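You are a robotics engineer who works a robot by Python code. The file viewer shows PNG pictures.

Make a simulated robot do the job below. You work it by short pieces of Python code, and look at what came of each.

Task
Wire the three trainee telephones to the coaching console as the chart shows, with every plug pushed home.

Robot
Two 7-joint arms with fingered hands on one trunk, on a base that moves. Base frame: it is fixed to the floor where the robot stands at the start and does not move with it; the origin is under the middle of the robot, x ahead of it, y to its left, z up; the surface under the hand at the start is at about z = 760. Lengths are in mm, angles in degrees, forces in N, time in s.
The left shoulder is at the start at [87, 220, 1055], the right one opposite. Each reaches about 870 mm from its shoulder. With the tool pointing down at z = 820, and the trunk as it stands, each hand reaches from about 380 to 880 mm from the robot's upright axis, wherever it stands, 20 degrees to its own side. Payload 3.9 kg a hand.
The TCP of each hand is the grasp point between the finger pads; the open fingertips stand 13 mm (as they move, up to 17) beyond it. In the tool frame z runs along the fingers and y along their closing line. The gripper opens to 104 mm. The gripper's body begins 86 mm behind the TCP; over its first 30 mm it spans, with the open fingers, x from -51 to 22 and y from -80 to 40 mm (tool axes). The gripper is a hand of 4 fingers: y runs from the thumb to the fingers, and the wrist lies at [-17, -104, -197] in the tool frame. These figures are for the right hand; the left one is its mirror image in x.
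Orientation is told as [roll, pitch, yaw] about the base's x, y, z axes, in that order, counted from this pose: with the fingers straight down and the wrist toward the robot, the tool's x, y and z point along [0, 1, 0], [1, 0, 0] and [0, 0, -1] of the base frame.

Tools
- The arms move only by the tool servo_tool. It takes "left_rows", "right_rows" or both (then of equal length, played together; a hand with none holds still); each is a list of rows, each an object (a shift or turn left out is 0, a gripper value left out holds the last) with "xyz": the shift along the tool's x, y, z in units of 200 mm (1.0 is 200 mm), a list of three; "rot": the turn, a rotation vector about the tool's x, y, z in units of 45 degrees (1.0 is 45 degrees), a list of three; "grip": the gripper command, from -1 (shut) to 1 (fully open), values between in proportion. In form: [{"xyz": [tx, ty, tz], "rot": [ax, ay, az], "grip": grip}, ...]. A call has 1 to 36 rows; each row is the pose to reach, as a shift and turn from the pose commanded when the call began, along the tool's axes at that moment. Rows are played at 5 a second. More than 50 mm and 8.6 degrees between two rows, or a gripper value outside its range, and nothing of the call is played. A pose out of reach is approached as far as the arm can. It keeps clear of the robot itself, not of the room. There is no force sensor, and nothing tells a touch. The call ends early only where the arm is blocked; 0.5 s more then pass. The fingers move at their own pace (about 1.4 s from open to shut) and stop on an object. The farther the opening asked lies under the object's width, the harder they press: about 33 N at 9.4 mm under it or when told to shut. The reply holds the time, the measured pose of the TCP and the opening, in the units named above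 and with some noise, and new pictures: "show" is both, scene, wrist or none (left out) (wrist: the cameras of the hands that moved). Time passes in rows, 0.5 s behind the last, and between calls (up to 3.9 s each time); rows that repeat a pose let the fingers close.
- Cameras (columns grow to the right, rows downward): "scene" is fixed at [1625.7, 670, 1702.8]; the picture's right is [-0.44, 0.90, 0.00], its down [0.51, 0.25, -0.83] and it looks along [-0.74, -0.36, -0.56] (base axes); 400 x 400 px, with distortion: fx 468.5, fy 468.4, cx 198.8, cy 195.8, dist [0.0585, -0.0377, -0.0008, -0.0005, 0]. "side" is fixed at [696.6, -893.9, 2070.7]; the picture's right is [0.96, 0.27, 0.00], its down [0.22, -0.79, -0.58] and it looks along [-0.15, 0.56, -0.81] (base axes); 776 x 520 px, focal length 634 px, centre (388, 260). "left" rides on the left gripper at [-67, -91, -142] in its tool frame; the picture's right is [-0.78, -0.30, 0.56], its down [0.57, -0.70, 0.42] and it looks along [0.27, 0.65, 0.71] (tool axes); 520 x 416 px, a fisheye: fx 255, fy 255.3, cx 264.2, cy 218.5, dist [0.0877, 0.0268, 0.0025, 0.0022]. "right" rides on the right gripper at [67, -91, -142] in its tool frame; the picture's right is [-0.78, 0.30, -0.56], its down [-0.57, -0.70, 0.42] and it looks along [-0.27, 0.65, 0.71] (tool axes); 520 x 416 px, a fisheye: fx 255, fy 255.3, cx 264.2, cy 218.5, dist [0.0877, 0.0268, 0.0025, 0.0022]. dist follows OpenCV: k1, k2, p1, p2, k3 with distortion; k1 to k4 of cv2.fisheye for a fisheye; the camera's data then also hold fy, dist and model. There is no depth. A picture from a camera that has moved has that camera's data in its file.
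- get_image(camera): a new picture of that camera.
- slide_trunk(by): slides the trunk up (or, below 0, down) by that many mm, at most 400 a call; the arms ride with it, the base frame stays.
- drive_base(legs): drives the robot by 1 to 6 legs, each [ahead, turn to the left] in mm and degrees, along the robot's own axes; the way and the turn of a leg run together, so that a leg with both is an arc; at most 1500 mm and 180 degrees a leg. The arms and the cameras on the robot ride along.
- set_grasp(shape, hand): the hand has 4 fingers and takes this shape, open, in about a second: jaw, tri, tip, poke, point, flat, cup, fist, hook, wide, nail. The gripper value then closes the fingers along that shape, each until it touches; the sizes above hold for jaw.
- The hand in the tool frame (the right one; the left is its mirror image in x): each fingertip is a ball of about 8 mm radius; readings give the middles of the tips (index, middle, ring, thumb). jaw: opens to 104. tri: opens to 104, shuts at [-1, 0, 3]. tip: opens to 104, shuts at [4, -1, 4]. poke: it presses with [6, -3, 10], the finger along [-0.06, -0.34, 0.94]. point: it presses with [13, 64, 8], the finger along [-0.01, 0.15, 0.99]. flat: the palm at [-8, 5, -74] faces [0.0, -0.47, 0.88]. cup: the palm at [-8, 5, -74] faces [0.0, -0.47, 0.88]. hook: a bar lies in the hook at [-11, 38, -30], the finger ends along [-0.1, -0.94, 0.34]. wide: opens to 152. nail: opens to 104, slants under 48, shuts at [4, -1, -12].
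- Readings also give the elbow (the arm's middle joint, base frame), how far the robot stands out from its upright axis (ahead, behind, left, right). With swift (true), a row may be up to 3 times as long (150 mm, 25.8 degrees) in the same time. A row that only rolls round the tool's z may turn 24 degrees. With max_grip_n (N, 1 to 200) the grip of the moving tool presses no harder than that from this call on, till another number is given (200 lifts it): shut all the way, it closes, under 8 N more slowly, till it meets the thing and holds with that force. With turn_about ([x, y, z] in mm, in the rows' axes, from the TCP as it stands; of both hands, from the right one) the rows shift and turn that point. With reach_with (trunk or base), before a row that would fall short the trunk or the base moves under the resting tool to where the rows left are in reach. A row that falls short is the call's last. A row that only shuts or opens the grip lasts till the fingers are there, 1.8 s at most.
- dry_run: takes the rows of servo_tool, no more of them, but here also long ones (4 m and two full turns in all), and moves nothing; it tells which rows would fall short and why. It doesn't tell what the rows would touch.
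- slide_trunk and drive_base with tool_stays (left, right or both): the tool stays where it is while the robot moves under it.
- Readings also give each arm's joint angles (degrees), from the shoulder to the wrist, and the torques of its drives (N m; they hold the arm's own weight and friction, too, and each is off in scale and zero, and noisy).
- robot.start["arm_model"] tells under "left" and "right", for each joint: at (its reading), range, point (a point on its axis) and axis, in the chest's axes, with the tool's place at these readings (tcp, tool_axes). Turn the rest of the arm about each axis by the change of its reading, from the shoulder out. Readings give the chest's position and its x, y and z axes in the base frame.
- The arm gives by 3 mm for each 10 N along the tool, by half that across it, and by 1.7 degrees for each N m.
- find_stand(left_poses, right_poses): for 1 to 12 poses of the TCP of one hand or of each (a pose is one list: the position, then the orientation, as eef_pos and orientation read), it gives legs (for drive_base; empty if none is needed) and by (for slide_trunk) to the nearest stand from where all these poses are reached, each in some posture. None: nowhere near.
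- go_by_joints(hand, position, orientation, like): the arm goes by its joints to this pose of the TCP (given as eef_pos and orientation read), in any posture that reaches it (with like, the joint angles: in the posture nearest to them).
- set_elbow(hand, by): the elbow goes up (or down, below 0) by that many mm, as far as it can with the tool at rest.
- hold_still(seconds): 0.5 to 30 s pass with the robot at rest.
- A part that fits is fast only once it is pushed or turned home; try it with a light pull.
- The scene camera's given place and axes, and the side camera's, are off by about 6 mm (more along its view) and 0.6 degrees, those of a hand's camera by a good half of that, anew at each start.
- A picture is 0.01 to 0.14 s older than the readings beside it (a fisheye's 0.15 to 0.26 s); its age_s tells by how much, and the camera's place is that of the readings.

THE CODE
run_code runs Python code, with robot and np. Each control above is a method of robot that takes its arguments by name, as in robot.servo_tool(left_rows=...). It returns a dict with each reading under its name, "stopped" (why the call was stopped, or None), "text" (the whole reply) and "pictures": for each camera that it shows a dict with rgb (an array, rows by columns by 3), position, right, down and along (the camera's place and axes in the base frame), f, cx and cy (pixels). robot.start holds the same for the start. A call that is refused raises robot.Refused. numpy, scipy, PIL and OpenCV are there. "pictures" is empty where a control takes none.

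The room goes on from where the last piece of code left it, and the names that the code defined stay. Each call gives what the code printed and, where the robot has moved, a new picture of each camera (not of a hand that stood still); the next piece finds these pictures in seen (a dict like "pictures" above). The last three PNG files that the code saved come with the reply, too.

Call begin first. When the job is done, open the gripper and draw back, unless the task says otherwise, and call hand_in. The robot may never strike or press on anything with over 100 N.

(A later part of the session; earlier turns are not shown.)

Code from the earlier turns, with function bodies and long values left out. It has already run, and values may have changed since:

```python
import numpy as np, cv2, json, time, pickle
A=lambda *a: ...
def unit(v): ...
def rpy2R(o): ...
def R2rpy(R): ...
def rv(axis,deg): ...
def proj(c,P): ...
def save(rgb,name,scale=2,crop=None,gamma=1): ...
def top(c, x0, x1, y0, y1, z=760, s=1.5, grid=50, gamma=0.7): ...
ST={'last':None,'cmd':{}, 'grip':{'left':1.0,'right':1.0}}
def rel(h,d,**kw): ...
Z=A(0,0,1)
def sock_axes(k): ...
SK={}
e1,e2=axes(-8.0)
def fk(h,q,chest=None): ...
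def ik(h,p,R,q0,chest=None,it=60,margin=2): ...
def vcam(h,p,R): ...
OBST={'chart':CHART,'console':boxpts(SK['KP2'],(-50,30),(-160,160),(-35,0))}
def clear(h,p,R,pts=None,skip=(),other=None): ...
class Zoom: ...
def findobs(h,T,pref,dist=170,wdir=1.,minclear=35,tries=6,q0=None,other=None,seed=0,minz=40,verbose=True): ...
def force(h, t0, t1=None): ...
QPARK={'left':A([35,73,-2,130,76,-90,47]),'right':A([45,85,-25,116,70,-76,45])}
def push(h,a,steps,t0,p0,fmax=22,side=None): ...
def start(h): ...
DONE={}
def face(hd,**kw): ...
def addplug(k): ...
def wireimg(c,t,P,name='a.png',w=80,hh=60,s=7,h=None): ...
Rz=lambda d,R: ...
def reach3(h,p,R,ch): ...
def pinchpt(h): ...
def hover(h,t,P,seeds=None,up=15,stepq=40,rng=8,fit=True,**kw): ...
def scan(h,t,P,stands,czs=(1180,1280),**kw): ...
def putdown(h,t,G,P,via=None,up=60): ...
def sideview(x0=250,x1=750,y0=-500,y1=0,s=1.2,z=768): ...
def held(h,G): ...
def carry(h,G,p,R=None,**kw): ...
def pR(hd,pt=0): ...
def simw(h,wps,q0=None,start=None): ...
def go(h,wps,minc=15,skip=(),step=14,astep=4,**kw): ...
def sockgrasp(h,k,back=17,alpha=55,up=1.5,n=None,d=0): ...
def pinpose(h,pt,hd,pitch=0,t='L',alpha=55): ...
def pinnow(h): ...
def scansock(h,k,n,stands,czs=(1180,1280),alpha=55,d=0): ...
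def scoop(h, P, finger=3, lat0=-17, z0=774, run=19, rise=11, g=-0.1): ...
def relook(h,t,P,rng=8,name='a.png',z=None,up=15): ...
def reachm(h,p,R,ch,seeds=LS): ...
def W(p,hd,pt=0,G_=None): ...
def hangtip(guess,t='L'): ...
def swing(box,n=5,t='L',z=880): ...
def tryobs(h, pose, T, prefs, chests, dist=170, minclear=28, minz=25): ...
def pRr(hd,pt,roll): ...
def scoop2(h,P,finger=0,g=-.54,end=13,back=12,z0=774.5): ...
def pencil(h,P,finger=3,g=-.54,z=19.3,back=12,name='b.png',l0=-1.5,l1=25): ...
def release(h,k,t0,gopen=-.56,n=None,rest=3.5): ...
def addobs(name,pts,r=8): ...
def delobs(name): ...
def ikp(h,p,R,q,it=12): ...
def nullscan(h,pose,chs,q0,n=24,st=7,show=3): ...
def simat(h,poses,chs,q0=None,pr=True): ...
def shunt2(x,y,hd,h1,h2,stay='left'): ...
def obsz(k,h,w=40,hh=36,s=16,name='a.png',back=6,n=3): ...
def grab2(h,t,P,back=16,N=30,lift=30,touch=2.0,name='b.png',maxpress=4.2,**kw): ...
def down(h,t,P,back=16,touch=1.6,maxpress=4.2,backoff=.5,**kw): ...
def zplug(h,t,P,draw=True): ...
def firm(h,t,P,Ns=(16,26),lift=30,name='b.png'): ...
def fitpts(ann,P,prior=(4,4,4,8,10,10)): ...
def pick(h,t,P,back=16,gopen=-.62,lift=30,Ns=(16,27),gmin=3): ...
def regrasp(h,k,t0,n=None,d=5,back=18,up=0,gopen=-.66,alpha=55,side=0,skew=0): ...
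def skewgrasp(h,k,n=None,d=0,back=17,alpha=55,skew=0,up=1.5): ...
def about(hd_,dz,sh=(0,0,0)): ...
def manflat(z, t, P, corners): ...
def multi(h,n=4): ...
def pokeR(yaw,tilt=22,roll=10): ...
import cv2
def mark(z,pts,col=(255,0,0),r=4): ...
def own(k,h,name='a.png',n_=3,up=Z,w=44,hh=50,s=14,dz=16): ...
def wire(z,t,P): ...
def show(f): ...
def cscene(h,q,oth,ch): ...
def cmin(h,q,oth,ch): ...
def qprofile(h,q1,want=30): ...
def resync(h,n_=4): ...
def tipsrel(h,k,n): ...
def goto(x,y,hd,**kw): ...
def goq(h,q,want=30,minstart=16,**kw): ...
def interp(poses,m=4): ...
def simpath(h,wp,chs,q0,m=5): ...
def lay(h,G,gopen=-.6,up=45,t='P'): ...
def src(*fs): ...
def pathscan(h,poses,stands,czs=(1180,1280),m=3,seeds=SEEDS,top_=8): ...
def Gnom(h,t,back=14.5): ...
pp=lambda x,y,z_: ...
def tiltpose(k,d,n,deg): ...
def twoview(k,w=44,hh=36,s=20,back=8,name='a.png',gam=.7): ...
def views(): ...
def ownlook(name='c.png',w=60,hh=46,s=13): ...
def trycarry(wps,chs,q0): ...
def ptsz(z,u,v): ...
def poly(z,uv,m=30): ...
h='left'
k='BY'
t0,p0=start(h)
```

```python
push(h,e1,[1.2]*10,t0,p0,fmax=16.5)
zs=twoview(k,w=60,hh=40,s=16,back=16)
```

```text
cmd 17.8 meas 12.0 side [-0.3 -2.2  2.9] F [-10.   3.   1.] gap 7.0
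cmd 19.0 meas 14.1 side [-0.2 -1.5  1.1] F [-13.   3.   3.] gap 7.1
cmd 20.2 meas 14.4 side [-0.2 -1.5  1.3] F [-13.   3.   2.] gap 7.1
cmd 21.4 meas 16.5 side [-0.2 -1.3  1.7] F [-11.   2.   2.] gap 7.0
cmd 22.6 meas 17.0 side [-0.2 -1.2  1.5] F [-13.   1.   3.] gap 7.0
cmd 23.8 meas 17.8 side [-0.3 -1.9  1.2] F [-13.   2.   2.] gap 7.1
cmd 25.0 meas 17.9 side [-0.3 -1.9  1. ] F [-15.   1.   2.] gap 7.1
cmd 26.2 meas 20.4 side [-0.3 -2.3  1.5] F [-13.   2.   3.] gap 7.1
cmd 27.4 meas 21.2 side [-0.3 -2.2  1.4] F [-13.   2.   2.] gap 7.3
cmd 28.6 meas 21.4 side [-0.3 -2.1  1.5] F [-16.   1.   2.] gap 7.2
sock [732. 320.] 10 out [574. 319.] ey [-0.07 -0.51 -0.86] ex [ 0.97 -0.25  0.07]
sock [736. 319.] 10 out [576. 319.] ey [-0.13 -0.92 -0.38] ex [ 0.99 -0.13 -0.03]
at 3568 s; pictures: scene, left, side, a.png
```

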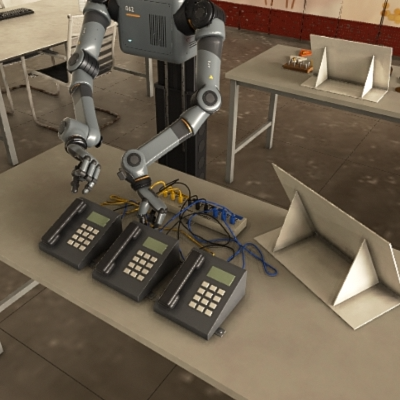

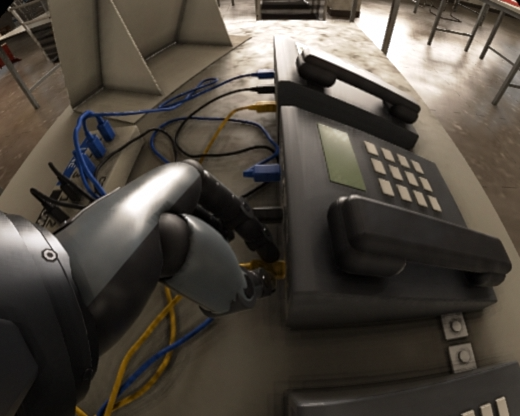

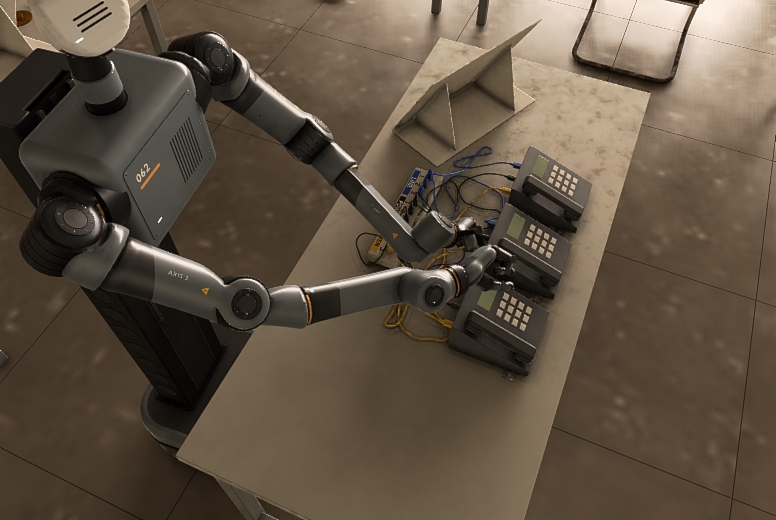

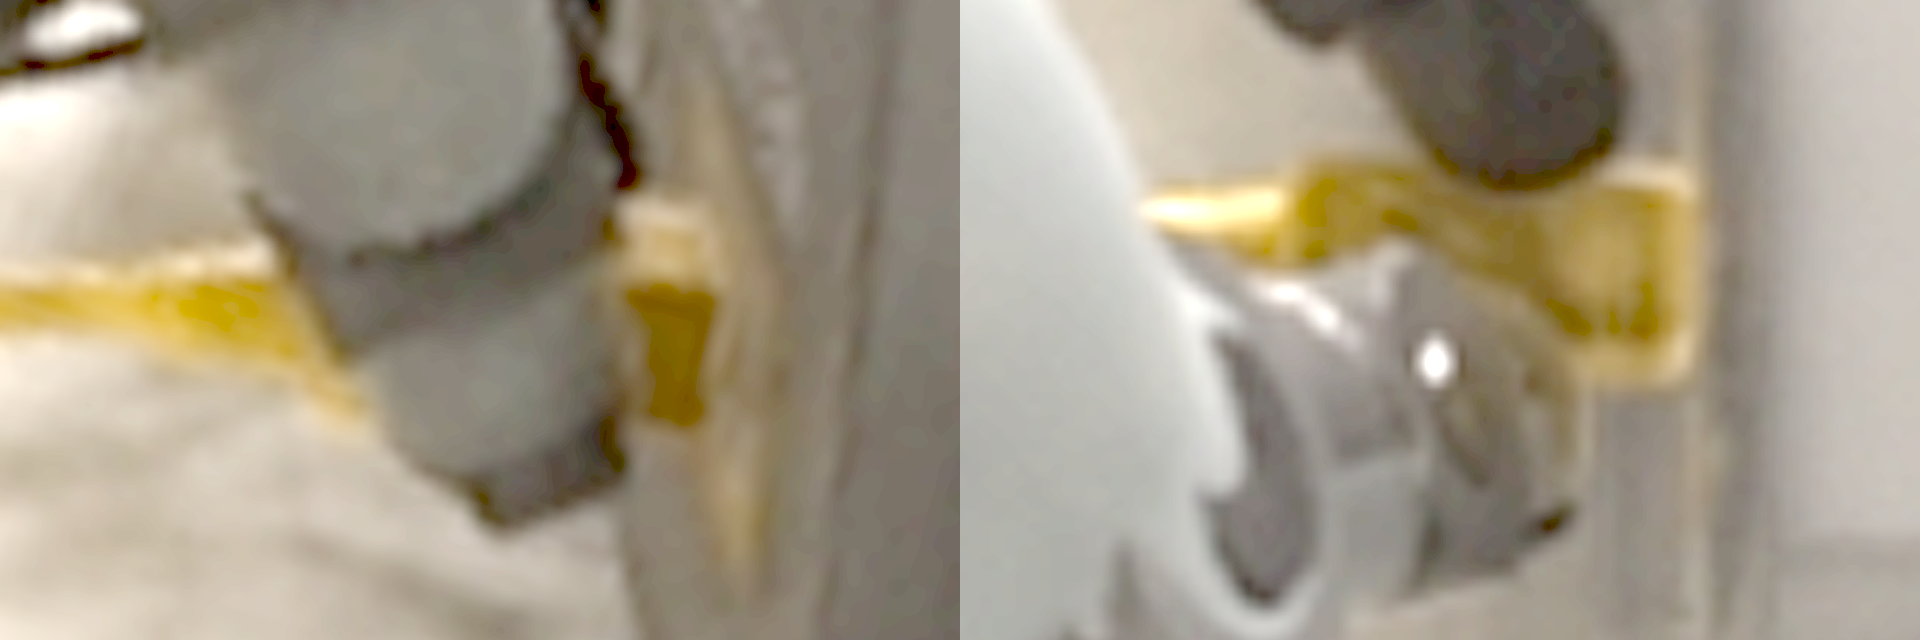

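```python
push(h,e1,[.8,.8],t0,p0,fmax=17)
zs=twoview(k,w=40,hh=30,s=24,back=8,name='b.png')
release(h,k,t0,gopen=-.72,rest=2.5)
print(force(h,t0))
zs=twoview(k,w=60,hh=44,s=16,back=16)
```

```text
cmd 29.4 meas 23.7 side [-0.3 -2.4  3.6] F [-15.   2.   2.] gap 7.5
cmd 30.2 meas 23.8 side [-0.3 -2.4  3.4] F [-16.   1.   3.] gap 7.2
sock [668. 360.] 10 out [432. 360.] ey [-0.07 -0.51 -0.86] ex [ 0.96 -0.27  0.08]
sock [672. 360.] 10 out [432. 360.] ey [-0.13 -0.92 -0.37] ex [ 0.99 -0.14 -0.  ]
F before opening [-1.41  0.85  2.45]
open 15.7
[-0.17  0.33 -0.46]
sock [732. 352.] 10 out [575. 351.] ey [-0.07 -0.5  -0.86] ex [ 0.97 -0.24  0.06]
sock [736. 352.] 10 out [576. 351.] ey [-0.13 -0.92 -0.38] ex [ 0.99 -0.13 -0.02]
at 3576 s; pictures: scene, left, side, b.png, a.png
```

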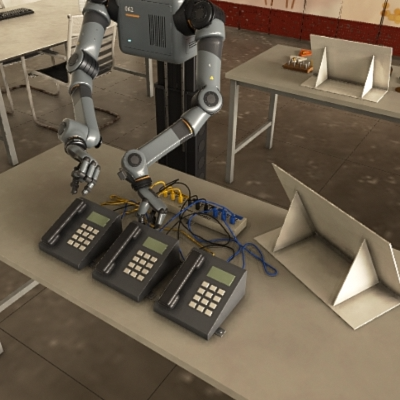

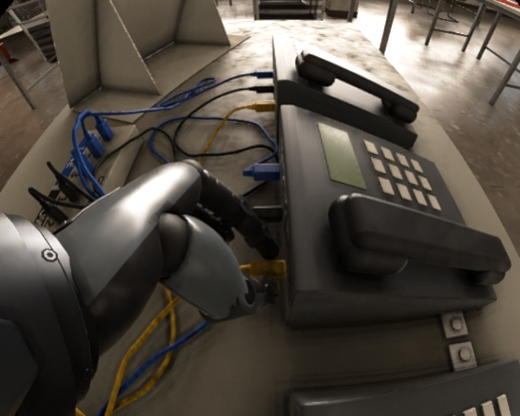

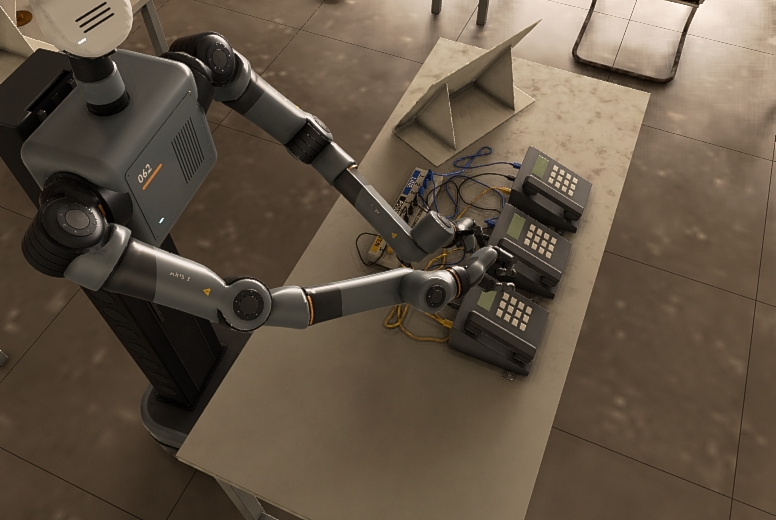

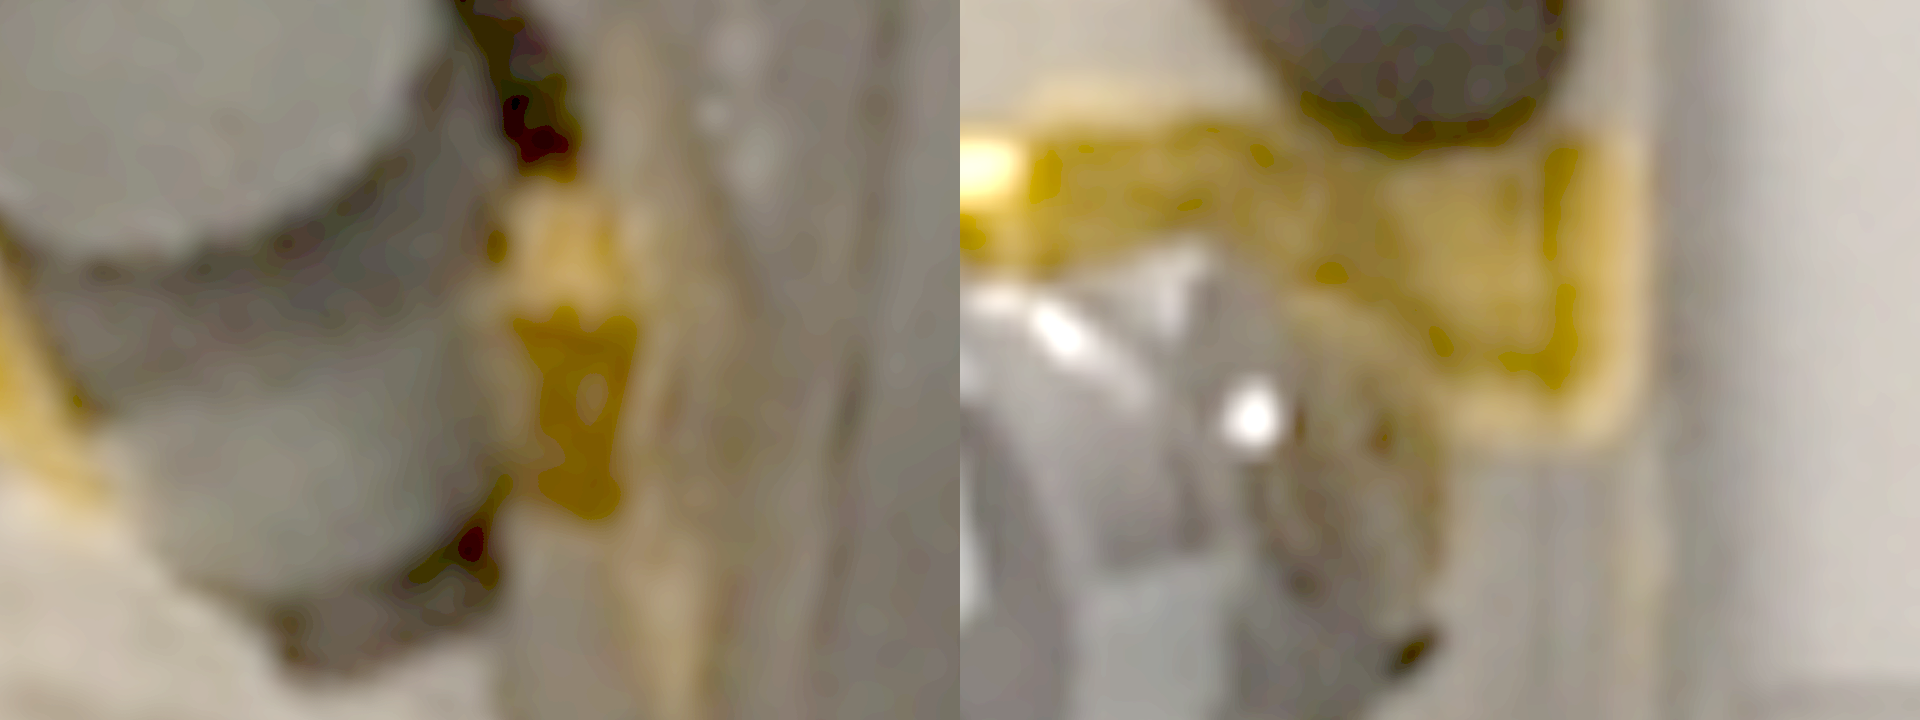

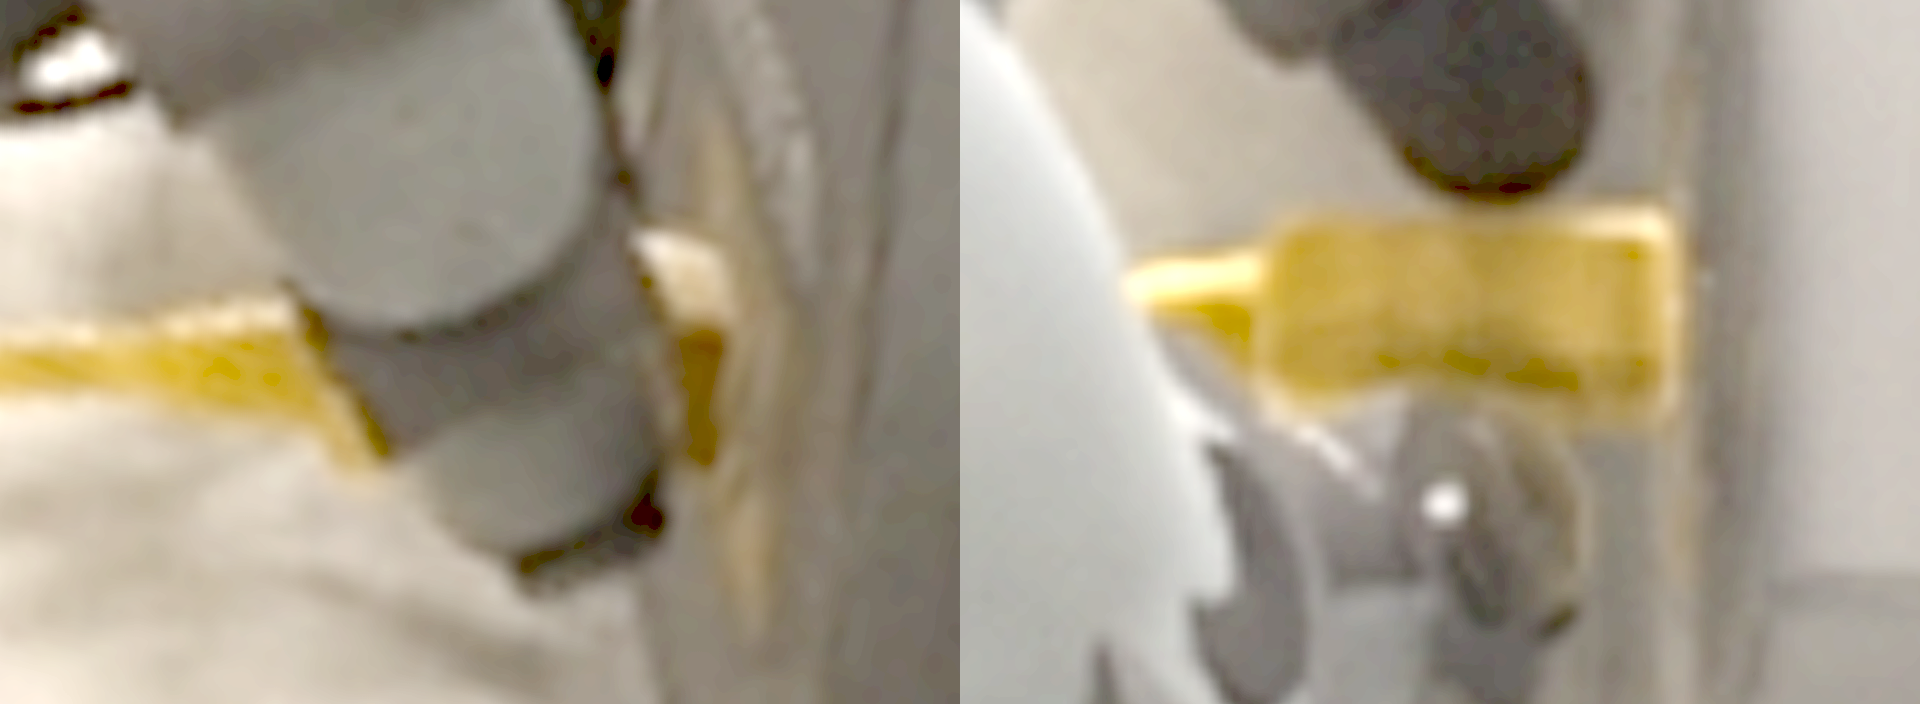

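```python
rel(h,e2*.8,quiet=True,hold=1,step=1.5)
p,R=ST['cmd'][h]
go(h,[(p+Z*12-e1*1.5,R),(p+Z*28-e1*4,R)],step=5,minc=3,skip=('plugBP','phoneB','cordB2'))
print(force(h,t0))
p,R=ST['cmd'][h]
go(h,[(p+Z*30-e1*6+e2*4,R)],step=6,minc=3,skip=('plugBP','phoneB','cordB2'))
print(force(h,t0))
zs=twoview(k,w=60,hh=44,s=16,back=16)
```

```text
sim left err 0 margin 21 [ 24.  20. -30.  64. -12. -77. 147.] {'phoneB': (2, 'hand5'), 'hsB': (18, 'hand5'), 'plugBP': (4, 'hand1'), 'cordB2': (22, 'hand11'), 'other': (33, 'hand19/hand4')}
left t 3578.6 pos [664.   51.7 831.2] rpy [-31.8   7.5  99. ] gap 15.3 err [0.06 0.05 1.55] [-0.14 -0.02 -0.1 ] 
   q [ 26.1  25.6 -37.8  66.4  -5.  -78.8 151.8] elbow [ 240.7   62.6 1071.6] stopped None
[-0.2   0.68 -0.2 ]
sim left err 0 margin 24 [ 23.  22. -28.  72. -12. -82. 144.] {'phoneB': (8, 'hand5'), 'hsB': (22, 'hand5'), 'plugBP': (27, 'hand0')}
left t 3580.2 pos [657.5  55.8 860.7] rpy [-31.8   7.5  99. ] gap 15.3 err [-1.05 -0.64  1.05] [-0.14 -0.02 -0.1 ] 
   q [ 24.5  28.5 -36.5  73.8  -3.7 -83.1 149.9] elbow [ 232.7   76.6 1074.9] stopped None
[ 0.43 -0.1  -1.67]
sock [732. 352.] 10 out [575. 352.] ey [-0.07 -0.5  -0.86] ex [ 0.97 -0.24  0.06]
sock [735. 351.] 10 out [575. 351.] ey [-0.13 -0.95 -0.28] ex [ 0.99 -0.15  0.03]
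at 3581 s; pictures: scene, left, side, a.png
```

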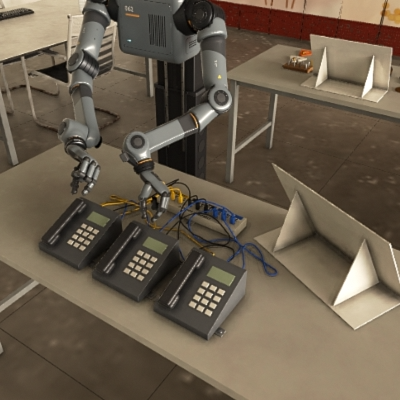

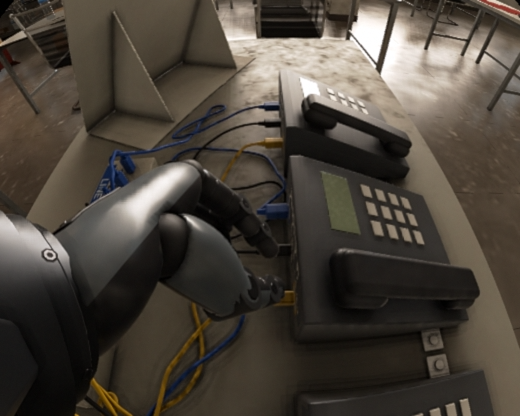

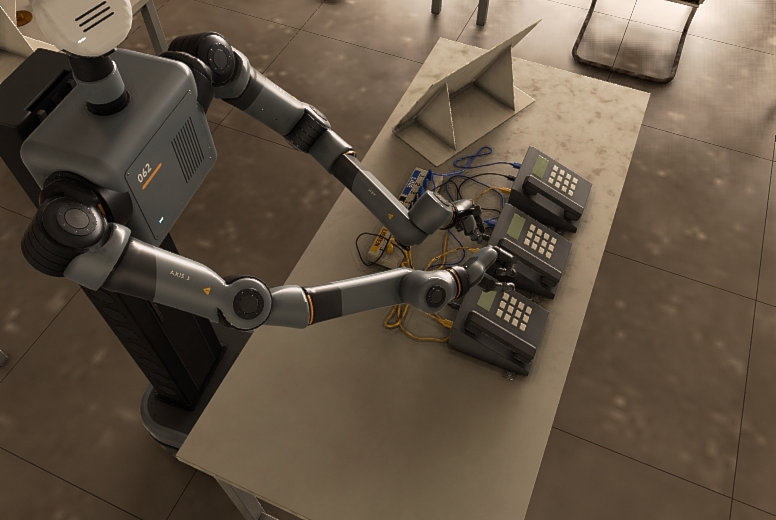

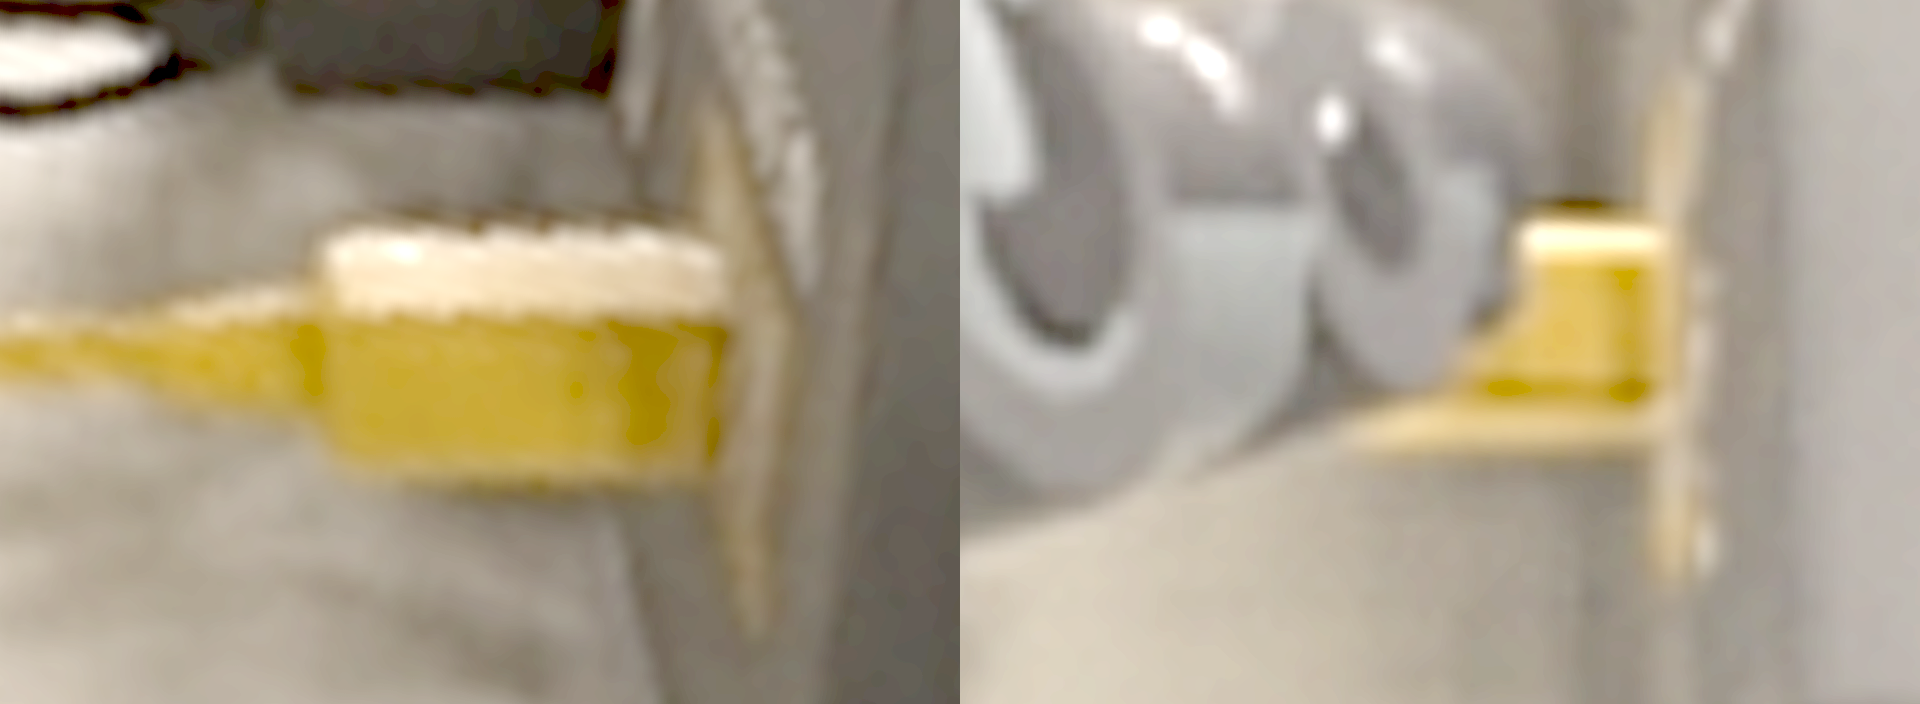

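```python
DONE[k]='Y2'; addplug(k)
p,R=ST['cmd']['right']
go('right',[(p+Z*60-e2*30,R),(p+Z*130-e2*90-e1*20,R)],step=18)
goq('right',QPARK['right'])
def graze(c,keys,name,w=44,hh=26,s=14,gam=.7):
    ims=[]
    for k_ in keys:
        a=sock_axes(k_)[2]; up=unit(np.cross(a,c['position']-SK[k_]))
        if k_[0]=='K': up=Z
        elif up@e2<0: up=-up
        z=Zoom(c,SK[k_]+a*13,w=w,h=hh,s=s,up=up); im=z.im.copy()
        cv2.putText(im,k_,(6,26),0,.9,(255,60,60),2); ims.append(im)
        print(k_,'dist %.0f'%np.linalg.norm(c['position']-SK[k_]),'off plane %.0f'%((c['position']-SK[k_])@a),'px',proj(c,SK[k_]).round())
    save(np.hstack(ims),name,scale=1,gamma=gam)
p,R=ST['cmd'][h]
go(h,[(p+Z*25-e1*4+e2*25,R),(p+Z*30-e1*4+e2*105,R)],step=10,minc=6,skip=('phoneB',))
c=multi(h,5); graze(c,['BL','BP','BY'],'a.png')
```

```text
sim right err 0 margin 28 [ 54.  33. -63.  84.  16. -12.  -4.] {}
right t 3583.7 pos [ 717.7 -204.8 1087.9] rpy [-55.3 -19.   87.7] gap 15.1 err [ 0.01  0.8  -0.53] [-0.12 -0.03 -0.11] 
   q [ 53.9  32.7 -63.5  83.8  14.9 -12.   -3.7] elbow [ 307.8 -576.9 1173.4] stopped None
goq guard start 127 goal 328 worst 127 z 1088/1253 min 1088
goq vias 0 clear 30
right t 3587.6 pos [ 579.1 -596.  1254.3] rpy [-0.3 -3.8 -5.3] gap 15.3 err [1.35 2.27 0.5 ] [0.   0.   0.14] 
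   q [ 44.6  84.2 -24.2 116.1  69.4 -76.7  44.9] elbow [ 163.7 -747.  1320.8] stopped None
right clear {}
sim left err 0 margin 27 [ 21.  28. -17.  72.  -8. -76. 133.] {'phoneB': (13, 'hand5'), 'hsB': (27, 'hand5')}
left t 3590.6 pos [670.3 161.8 890.6] rpy [-31.8   7.5  99. ] gap 15.3 err [1.09 0.82 0.95] [-0.14 -0.02 -0.1 ] 
   q [ 23.3  37.4 -29.2  73.9   2.5 -77.3 141.3] elbow [ 224.   120.  1094.3] stopped None
BL dist 270 off plane 26 px [295. 312.]
BP dist 263 off plane 26 px [298. 363.]
BY dist 265 off plane 26 px [300. 418.]
at 3591 s; pictures: scene, right, left, side, a.png
```

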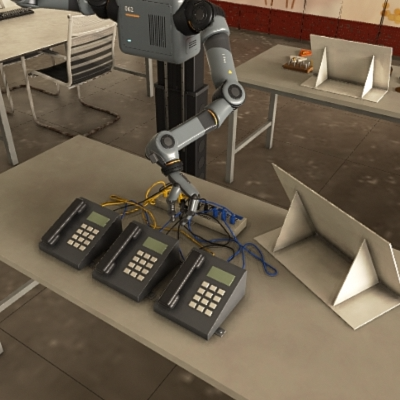

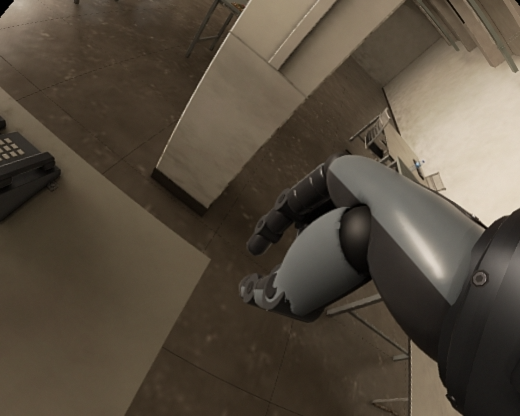

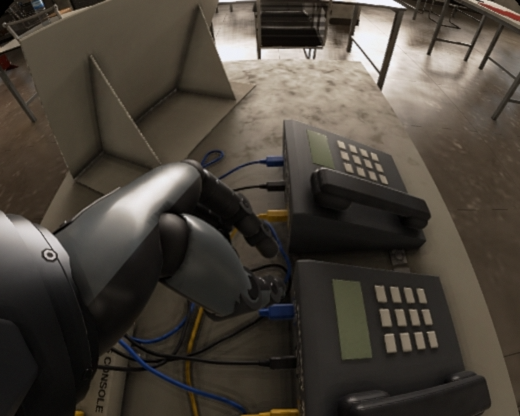

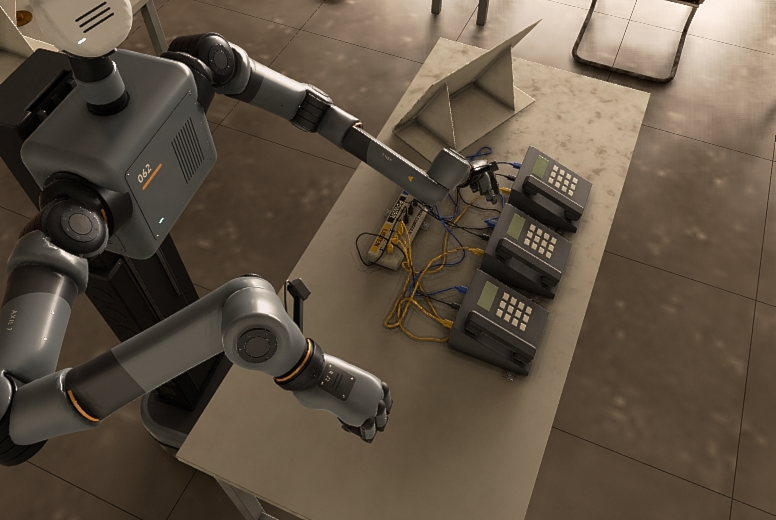

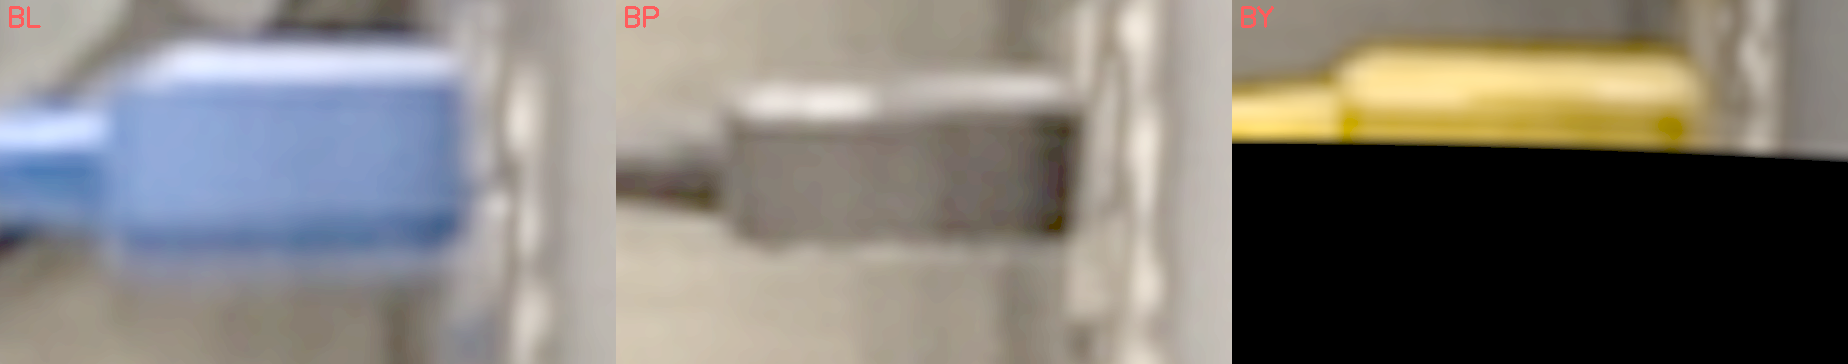

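```python
p,R=ST['cmd'][h]
go(h,[(p+Z*10+e2*20-e1*6,R),(p+Z*10+e2*200-e1*6,R)],step=14,minc=10)
c=multi(h,5); graze(c,['AL','AP','AY'],'a.png')
p,R=ST['cmd'][h]
go(h,[(p+Z*45,R),(p+Z*45-e2*410,R),(p+Z*10-e2*425,R)],step=18,minc=10)
c=multi(h,5); graze(c,['CL','CP','CY'],'b.png')
```

```text
sim left err 0 margin 34 [ 34.  42. -19.  39.  11. -52. 120.] {'phoneA': (31, 'hand0'), 'phoneB': (31, 'hand0')}
left t 3594.5 pos [690.9 358.9 901.9] rpy [-31.8   7.5  98.9] gap 15.3 err [-0.2  -0.97  2.25] [-0.14 -0.02 -0.2 ] 
   q [ 34.2  45.  -26.3  41.6  16.2 -52.5 123.1] elbow [ 267.9  142.  1149. ] stopped None
AL dist 287 off plane 32 px [300. 298.]
AP dist 277 off plane 32 px [303. 344.]
AY dist 276 off plane 32 px [306. 396.]
sim left err 0 margin 17 [ 21.   3. -22.  78. -31. -93. 138.] {}
left t 3601.4 pos [631.  -62.6 910.3] rpy [-31.8   7.5  99. ] gap 15.3 err [-0.95 -1.6   0.65] [-0.14 -0.02 -0.1 ] 
   q [  28.2   21.5  -42.6   83.1   -5.5 -100.1  154.7] elbow [ 246.6   39.3 1067.1] stopped None
CL dist 291 off plane 33 px [300. 310.]
CP dist 283 off plane 33 px [303. 357.]
CY dist 284 off plane 33 px [306. 407.]
at 3602 s; pictures: scene, left, side, a.png, b.png
```

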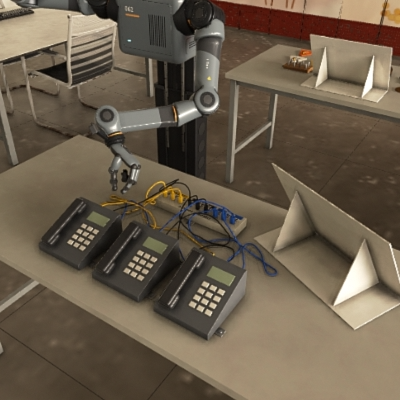

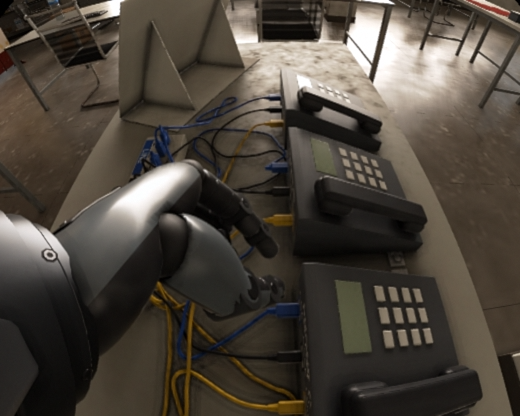

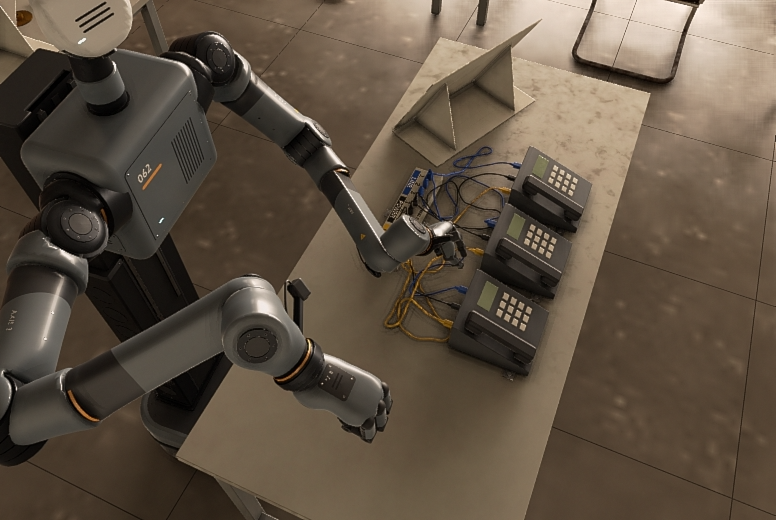

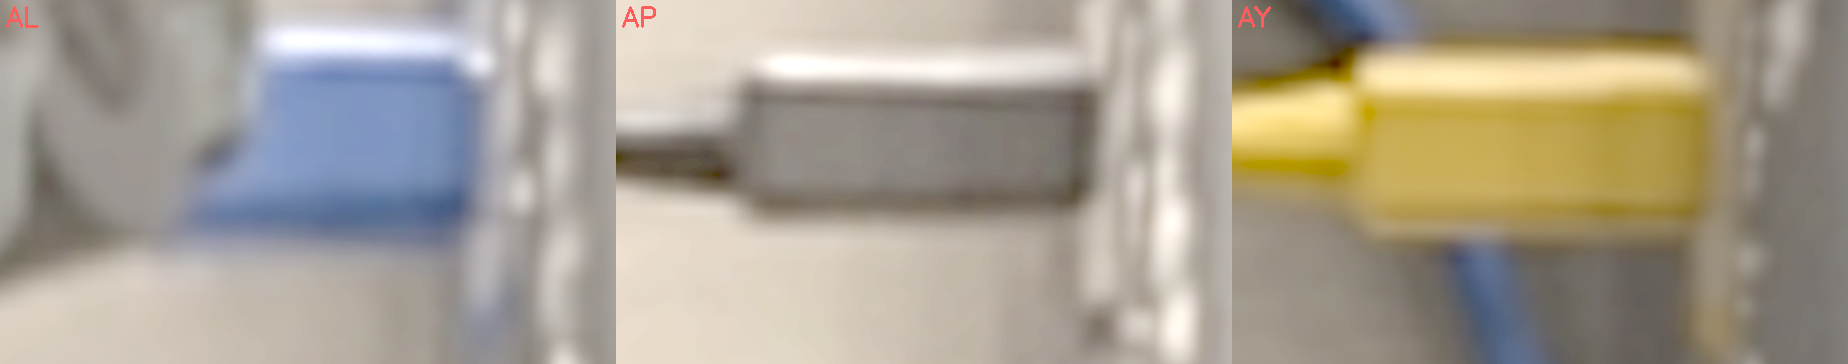

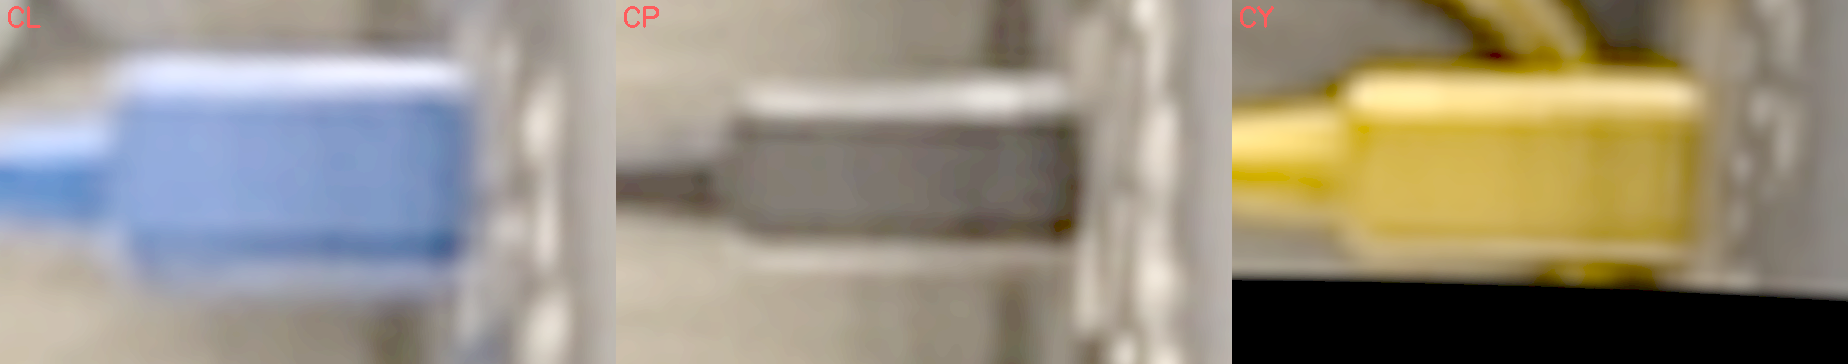

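```python
p,R=ST['cmd'][h]
go(h,[(p+Z*60+e2*60-e1*10,R),(p+Z*170+e2*110-e1*10,R)],step=20)
goq('left',QPARK['left'])
print(OBST['cordK'].min(0),OBST['cordK'].max(0),OBST['cordK3'].min(0),OBST['cordK3'].max(0))
c=multi('left',3); save(top(c,250,760,-300,480,z=790,s=1.9,grid=50),'c.png',scale=1)
for T_ in (SK['KY1'],SK['KP1']):
  for hh_ in ('right','left'):
    qq=findobs(hh_,T_+Z*8,unit(-e1+Z*.12),dist=260,minclear=38,minz=35,wdir=3,tries=8)
    p_,R_,pts_=fk(hh_,A(qq))[:3]; print('   tcp',p_.round(),R2rpy(R_).round(),'elbow',pts_[3].round())
```

```text
sim left err 0 margin 11 [  28.    4.   -2.   95.  -33. -104.  109.] {}
left t 3604.7 pos [ 636.4   49.7 1081.4] rpy [-31.8   7.5  99. ] gap 15.3 err [-0.96  0.37  1.75] [-0.14 -0.02 -0.1 ] 
   q [  30.5   36.6  -25.6  102.8    4.4 -112.8  137.3] elbow [ 260.8  112.8 1113.5] stopped None
goq guard start 173 goal 175 worst 173 z 1081/1281 min 1081
goq vias 0 clear 30
left t 3609.5 pos [ 527.1  -33.9 1280. ] rpy [ -7.2  -2.8 -10.2] gap 15.3 err [ 0.46 -0.89 -0.53] [-0.11 -0.06 -0.22] 
   q [ 35.3  82.6  -5.3 130.1  81.4 -81.3  48.2] elbow [ 199.5  242.8 1300.1] stopped None
left clear {}
[376.56 -55.25 799.3 ] [474.75 100.51 899.3 ] [442.99  12.27 828.3 ] [482.56 133.2  872.3 ]
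obs right cost 15.9 q [  45.  -12. -102.   75.   14.  -97.   75.] cam [202.  14. 926.] d 293 dir [-0.89 -0.15  0.42] pix [302.  74.] {'console': (43, 'hand9'), 'cordK': (42, 'hand3')}
   tcp [313. -78. 818.] [-29.  10.  20.] elbow [ 237. -368. 1090.]
obs left cost 0.6 q [  25.   73. -105.  108.  -15.  -96.   50.] cam [197.  85. 834.] d 271 dir [-0.99  0.1   0.12] pix [68. 73.] {'table': (40, 'hand2')}
   tcp [312. 231. 834.] [84. 30. -3.] elbow [ 170.  233. 1201.]
obs right cost 29.8 q [ 36. -14. -94.  77.  18. -72.  65.] cam [165.  43. 981.] d 379 dir [-0.83 -0.3   0.47] pix [381. 111.] {}
   tcp [235.  31. 816.] [ 4. 16. 41.] elbow [ 207. -368. 1070.]
obs left cost 0.7 q [-36.  54. -18.  89.  68.  48. -22.] cam [222. 195. 835.] d 262 dir [-0.98  0.14  0.12] pix [411. 152.] {'console': (43, 'hand0'), 'table': (43, 'hand6')}
   tcp [378. 296. 825.] [ 14. -50.  -1.] elbow [ -39.  200. 1152.]
at 3610 s; pictures: scene, left, side, c.png
```

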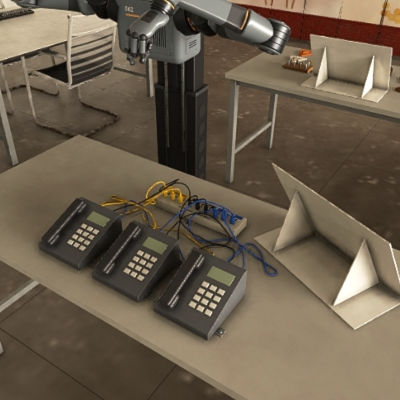

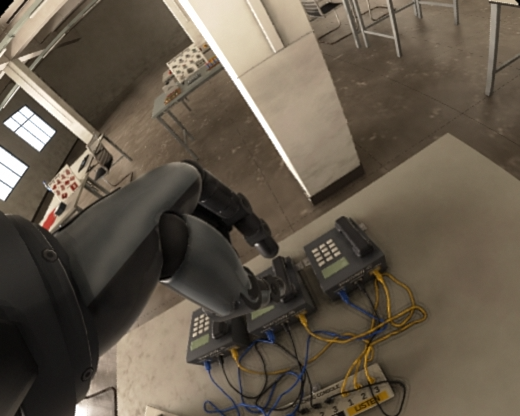

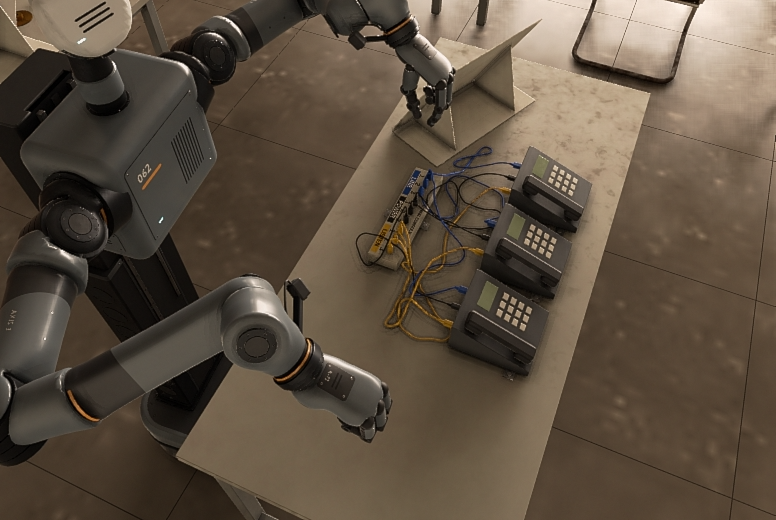

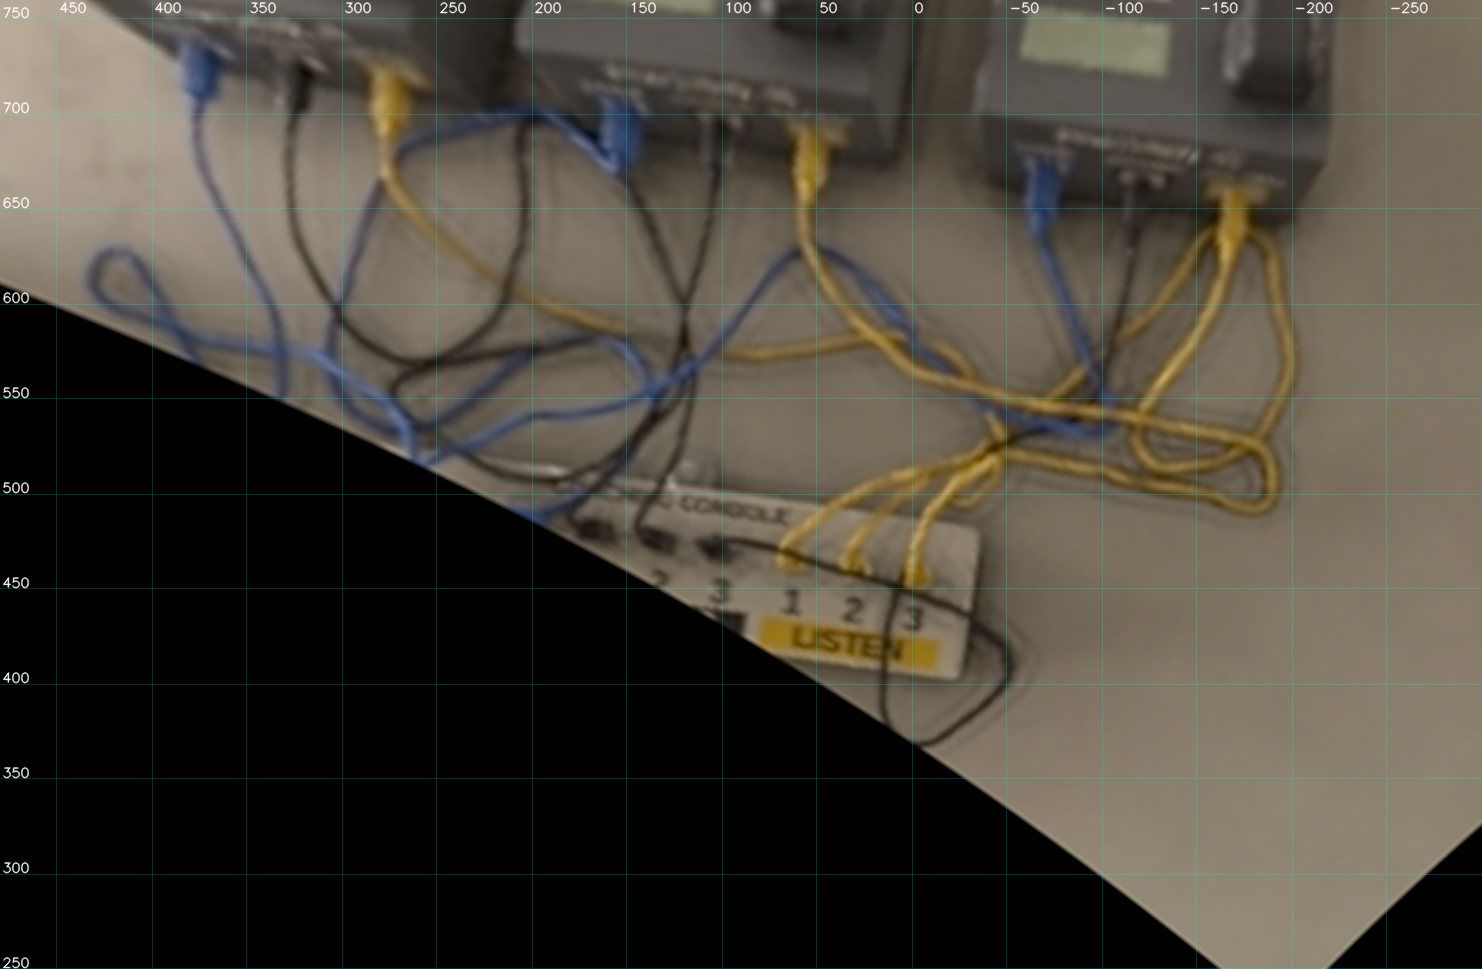

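```python
qo=A([25,73,-105,108,-15,-96,50],); po,Ro,pts=fk('left',qo)[:3]
po=po+Z*6
vc=vcam('left',po,Ro); print([(k_,proj(vc,SK[k_]).round().tolist()) for k_ in ['KL1','KL3','KP1','KP3','KY1','KY3']])
q,e,m,pts_=ik('left',po+Z*170-e2*30,Ro,qo,None,it=40); print(q,e,m,{k_:v for k_,v in clear('left',po+Z*170-e2*30,Ro,pts_).items() if v[0]<80})
q2,me,mm,worst=simw('left',[(po,Ro)],q0=q,start=(po+Z*170-e2*30,Ro)); print(int(me),int(mm),np.round(q2),{k_:v for k_,v in worst.items() if v[0]<70})
```

```text
[('KL1', [211.0, 187.0]), ('KL3', [180.0, 157.0]), ('KP1', [158.0, 136.0]), ('KP3', [114.0, 92.0]), ('KY1', [83.0, 62.0]), ('KY3', [23.0, 2.0])]
[  15.68   97.51  -85.03  142.    -15.73 -103.54   35.17] 10.520442281403444 2.0 {}
0 6 [ -1.  71. -73. 107. -27. -91.  36.] {'console': (58, 'hand13'), 'archB': (63, 'hand11'), 'table': (47, 'hand2')}
at 3610 s; pictures: none, as the robot has not moved
```

```python
Rv=rpy2R([-54,-18,70]); pv=A([448,268,832])
views_=[(pv-e2*95-e1*25,Rv),(pv-e2*190-e1*85,Rv)]
for st in [(-60,-110,12),(-70,-90,10),(-90,-120,15)]:
    print(st); trycarry_=trycarry
    keep=ST['last']
    try:
        r=dict(keep); r['chest position']=[st[0],st[1],1297]; r['chest axes']=rv(Z,st[2]).T.tolist(); ST['last']=r
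        q=A([40,22,-94,100,-43,-75,55],).astype(float)
        for p_,R_ in [(views_[1][0]+Z*130,Rv),views_[1],views_[0]]:
            q,e,m,pts=ik('right',p_,R_,q,None,it=40); cl=clear('right',p_,R_,pts)
            print('  ',int(e),int(m),np.round(q).astype(int),{k_:v for k_,v in cl.items() if v[0]<45 and k_!='other'})
    finally: ST['last']=keep
for p_,R_ in views_:
    vc=vcam('right',p_,R_); print(vc['position'],[(k_,proj(vc,SK[k_]).round().tolist()) for k_ in ['KL1','KL3','KP1','KP3','KY1','KY3']])
```

```text
(-60, -110, 12)
   0 39 [ 27  17 -86 102 -48 -75  38] {}
   0 34 [ 20  12 -87  77 -62 -64  56] {}
   0 18 [ 34  -4 -87  51 -53 -57  63] {'console': (21, 'hand5'), 'archB': (40, 'hand0')}
(-70, -90, 10)
   0 39 [ 28  20 -86 104 -47 -74  38] {}
   0 37 [ 21  14 -87  79 -62 -62  56] {}
   0 21 [ 34  -2 -86  54 -54 -55  62] {'console': (21, 'hand5'), 'archB': (40, 'hand0')}
(-90, -120, 15)
   0 39 [ 31  19 -84 101 -45 -75  40] {}
   0 36 [ 24  13 -85  75 -58 -64  58] {}
   0 20 [ 38  -3 -86  48 -49 -56  66] {'console': (21, 'hand5'), 'archB': (40, 'hand0')}
[234.09 140.13 834.54] [('KL1', [228.0, 209.0]), ('KL3', [224.0, 263.0]), ('KP1', [222.0, 301.0]), ('KP3', [218.0, 372.0]), ('KY1', [217.0, 417.0]), ('KY3', [215.0, 495.0])]
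[161.45  54.4  834.54] [('KL1', [237.0, 178.0]), ('KL3', [235.0, 214.0]), ('KP1', [233.0, 239.0]), ('KP3', [231.0, 286.0]), ('KY1', [229.0, 318.0]), ('KY3', [227.0, 376.0])]
at 3610 s; pictures: none, as the robot has not moved
```

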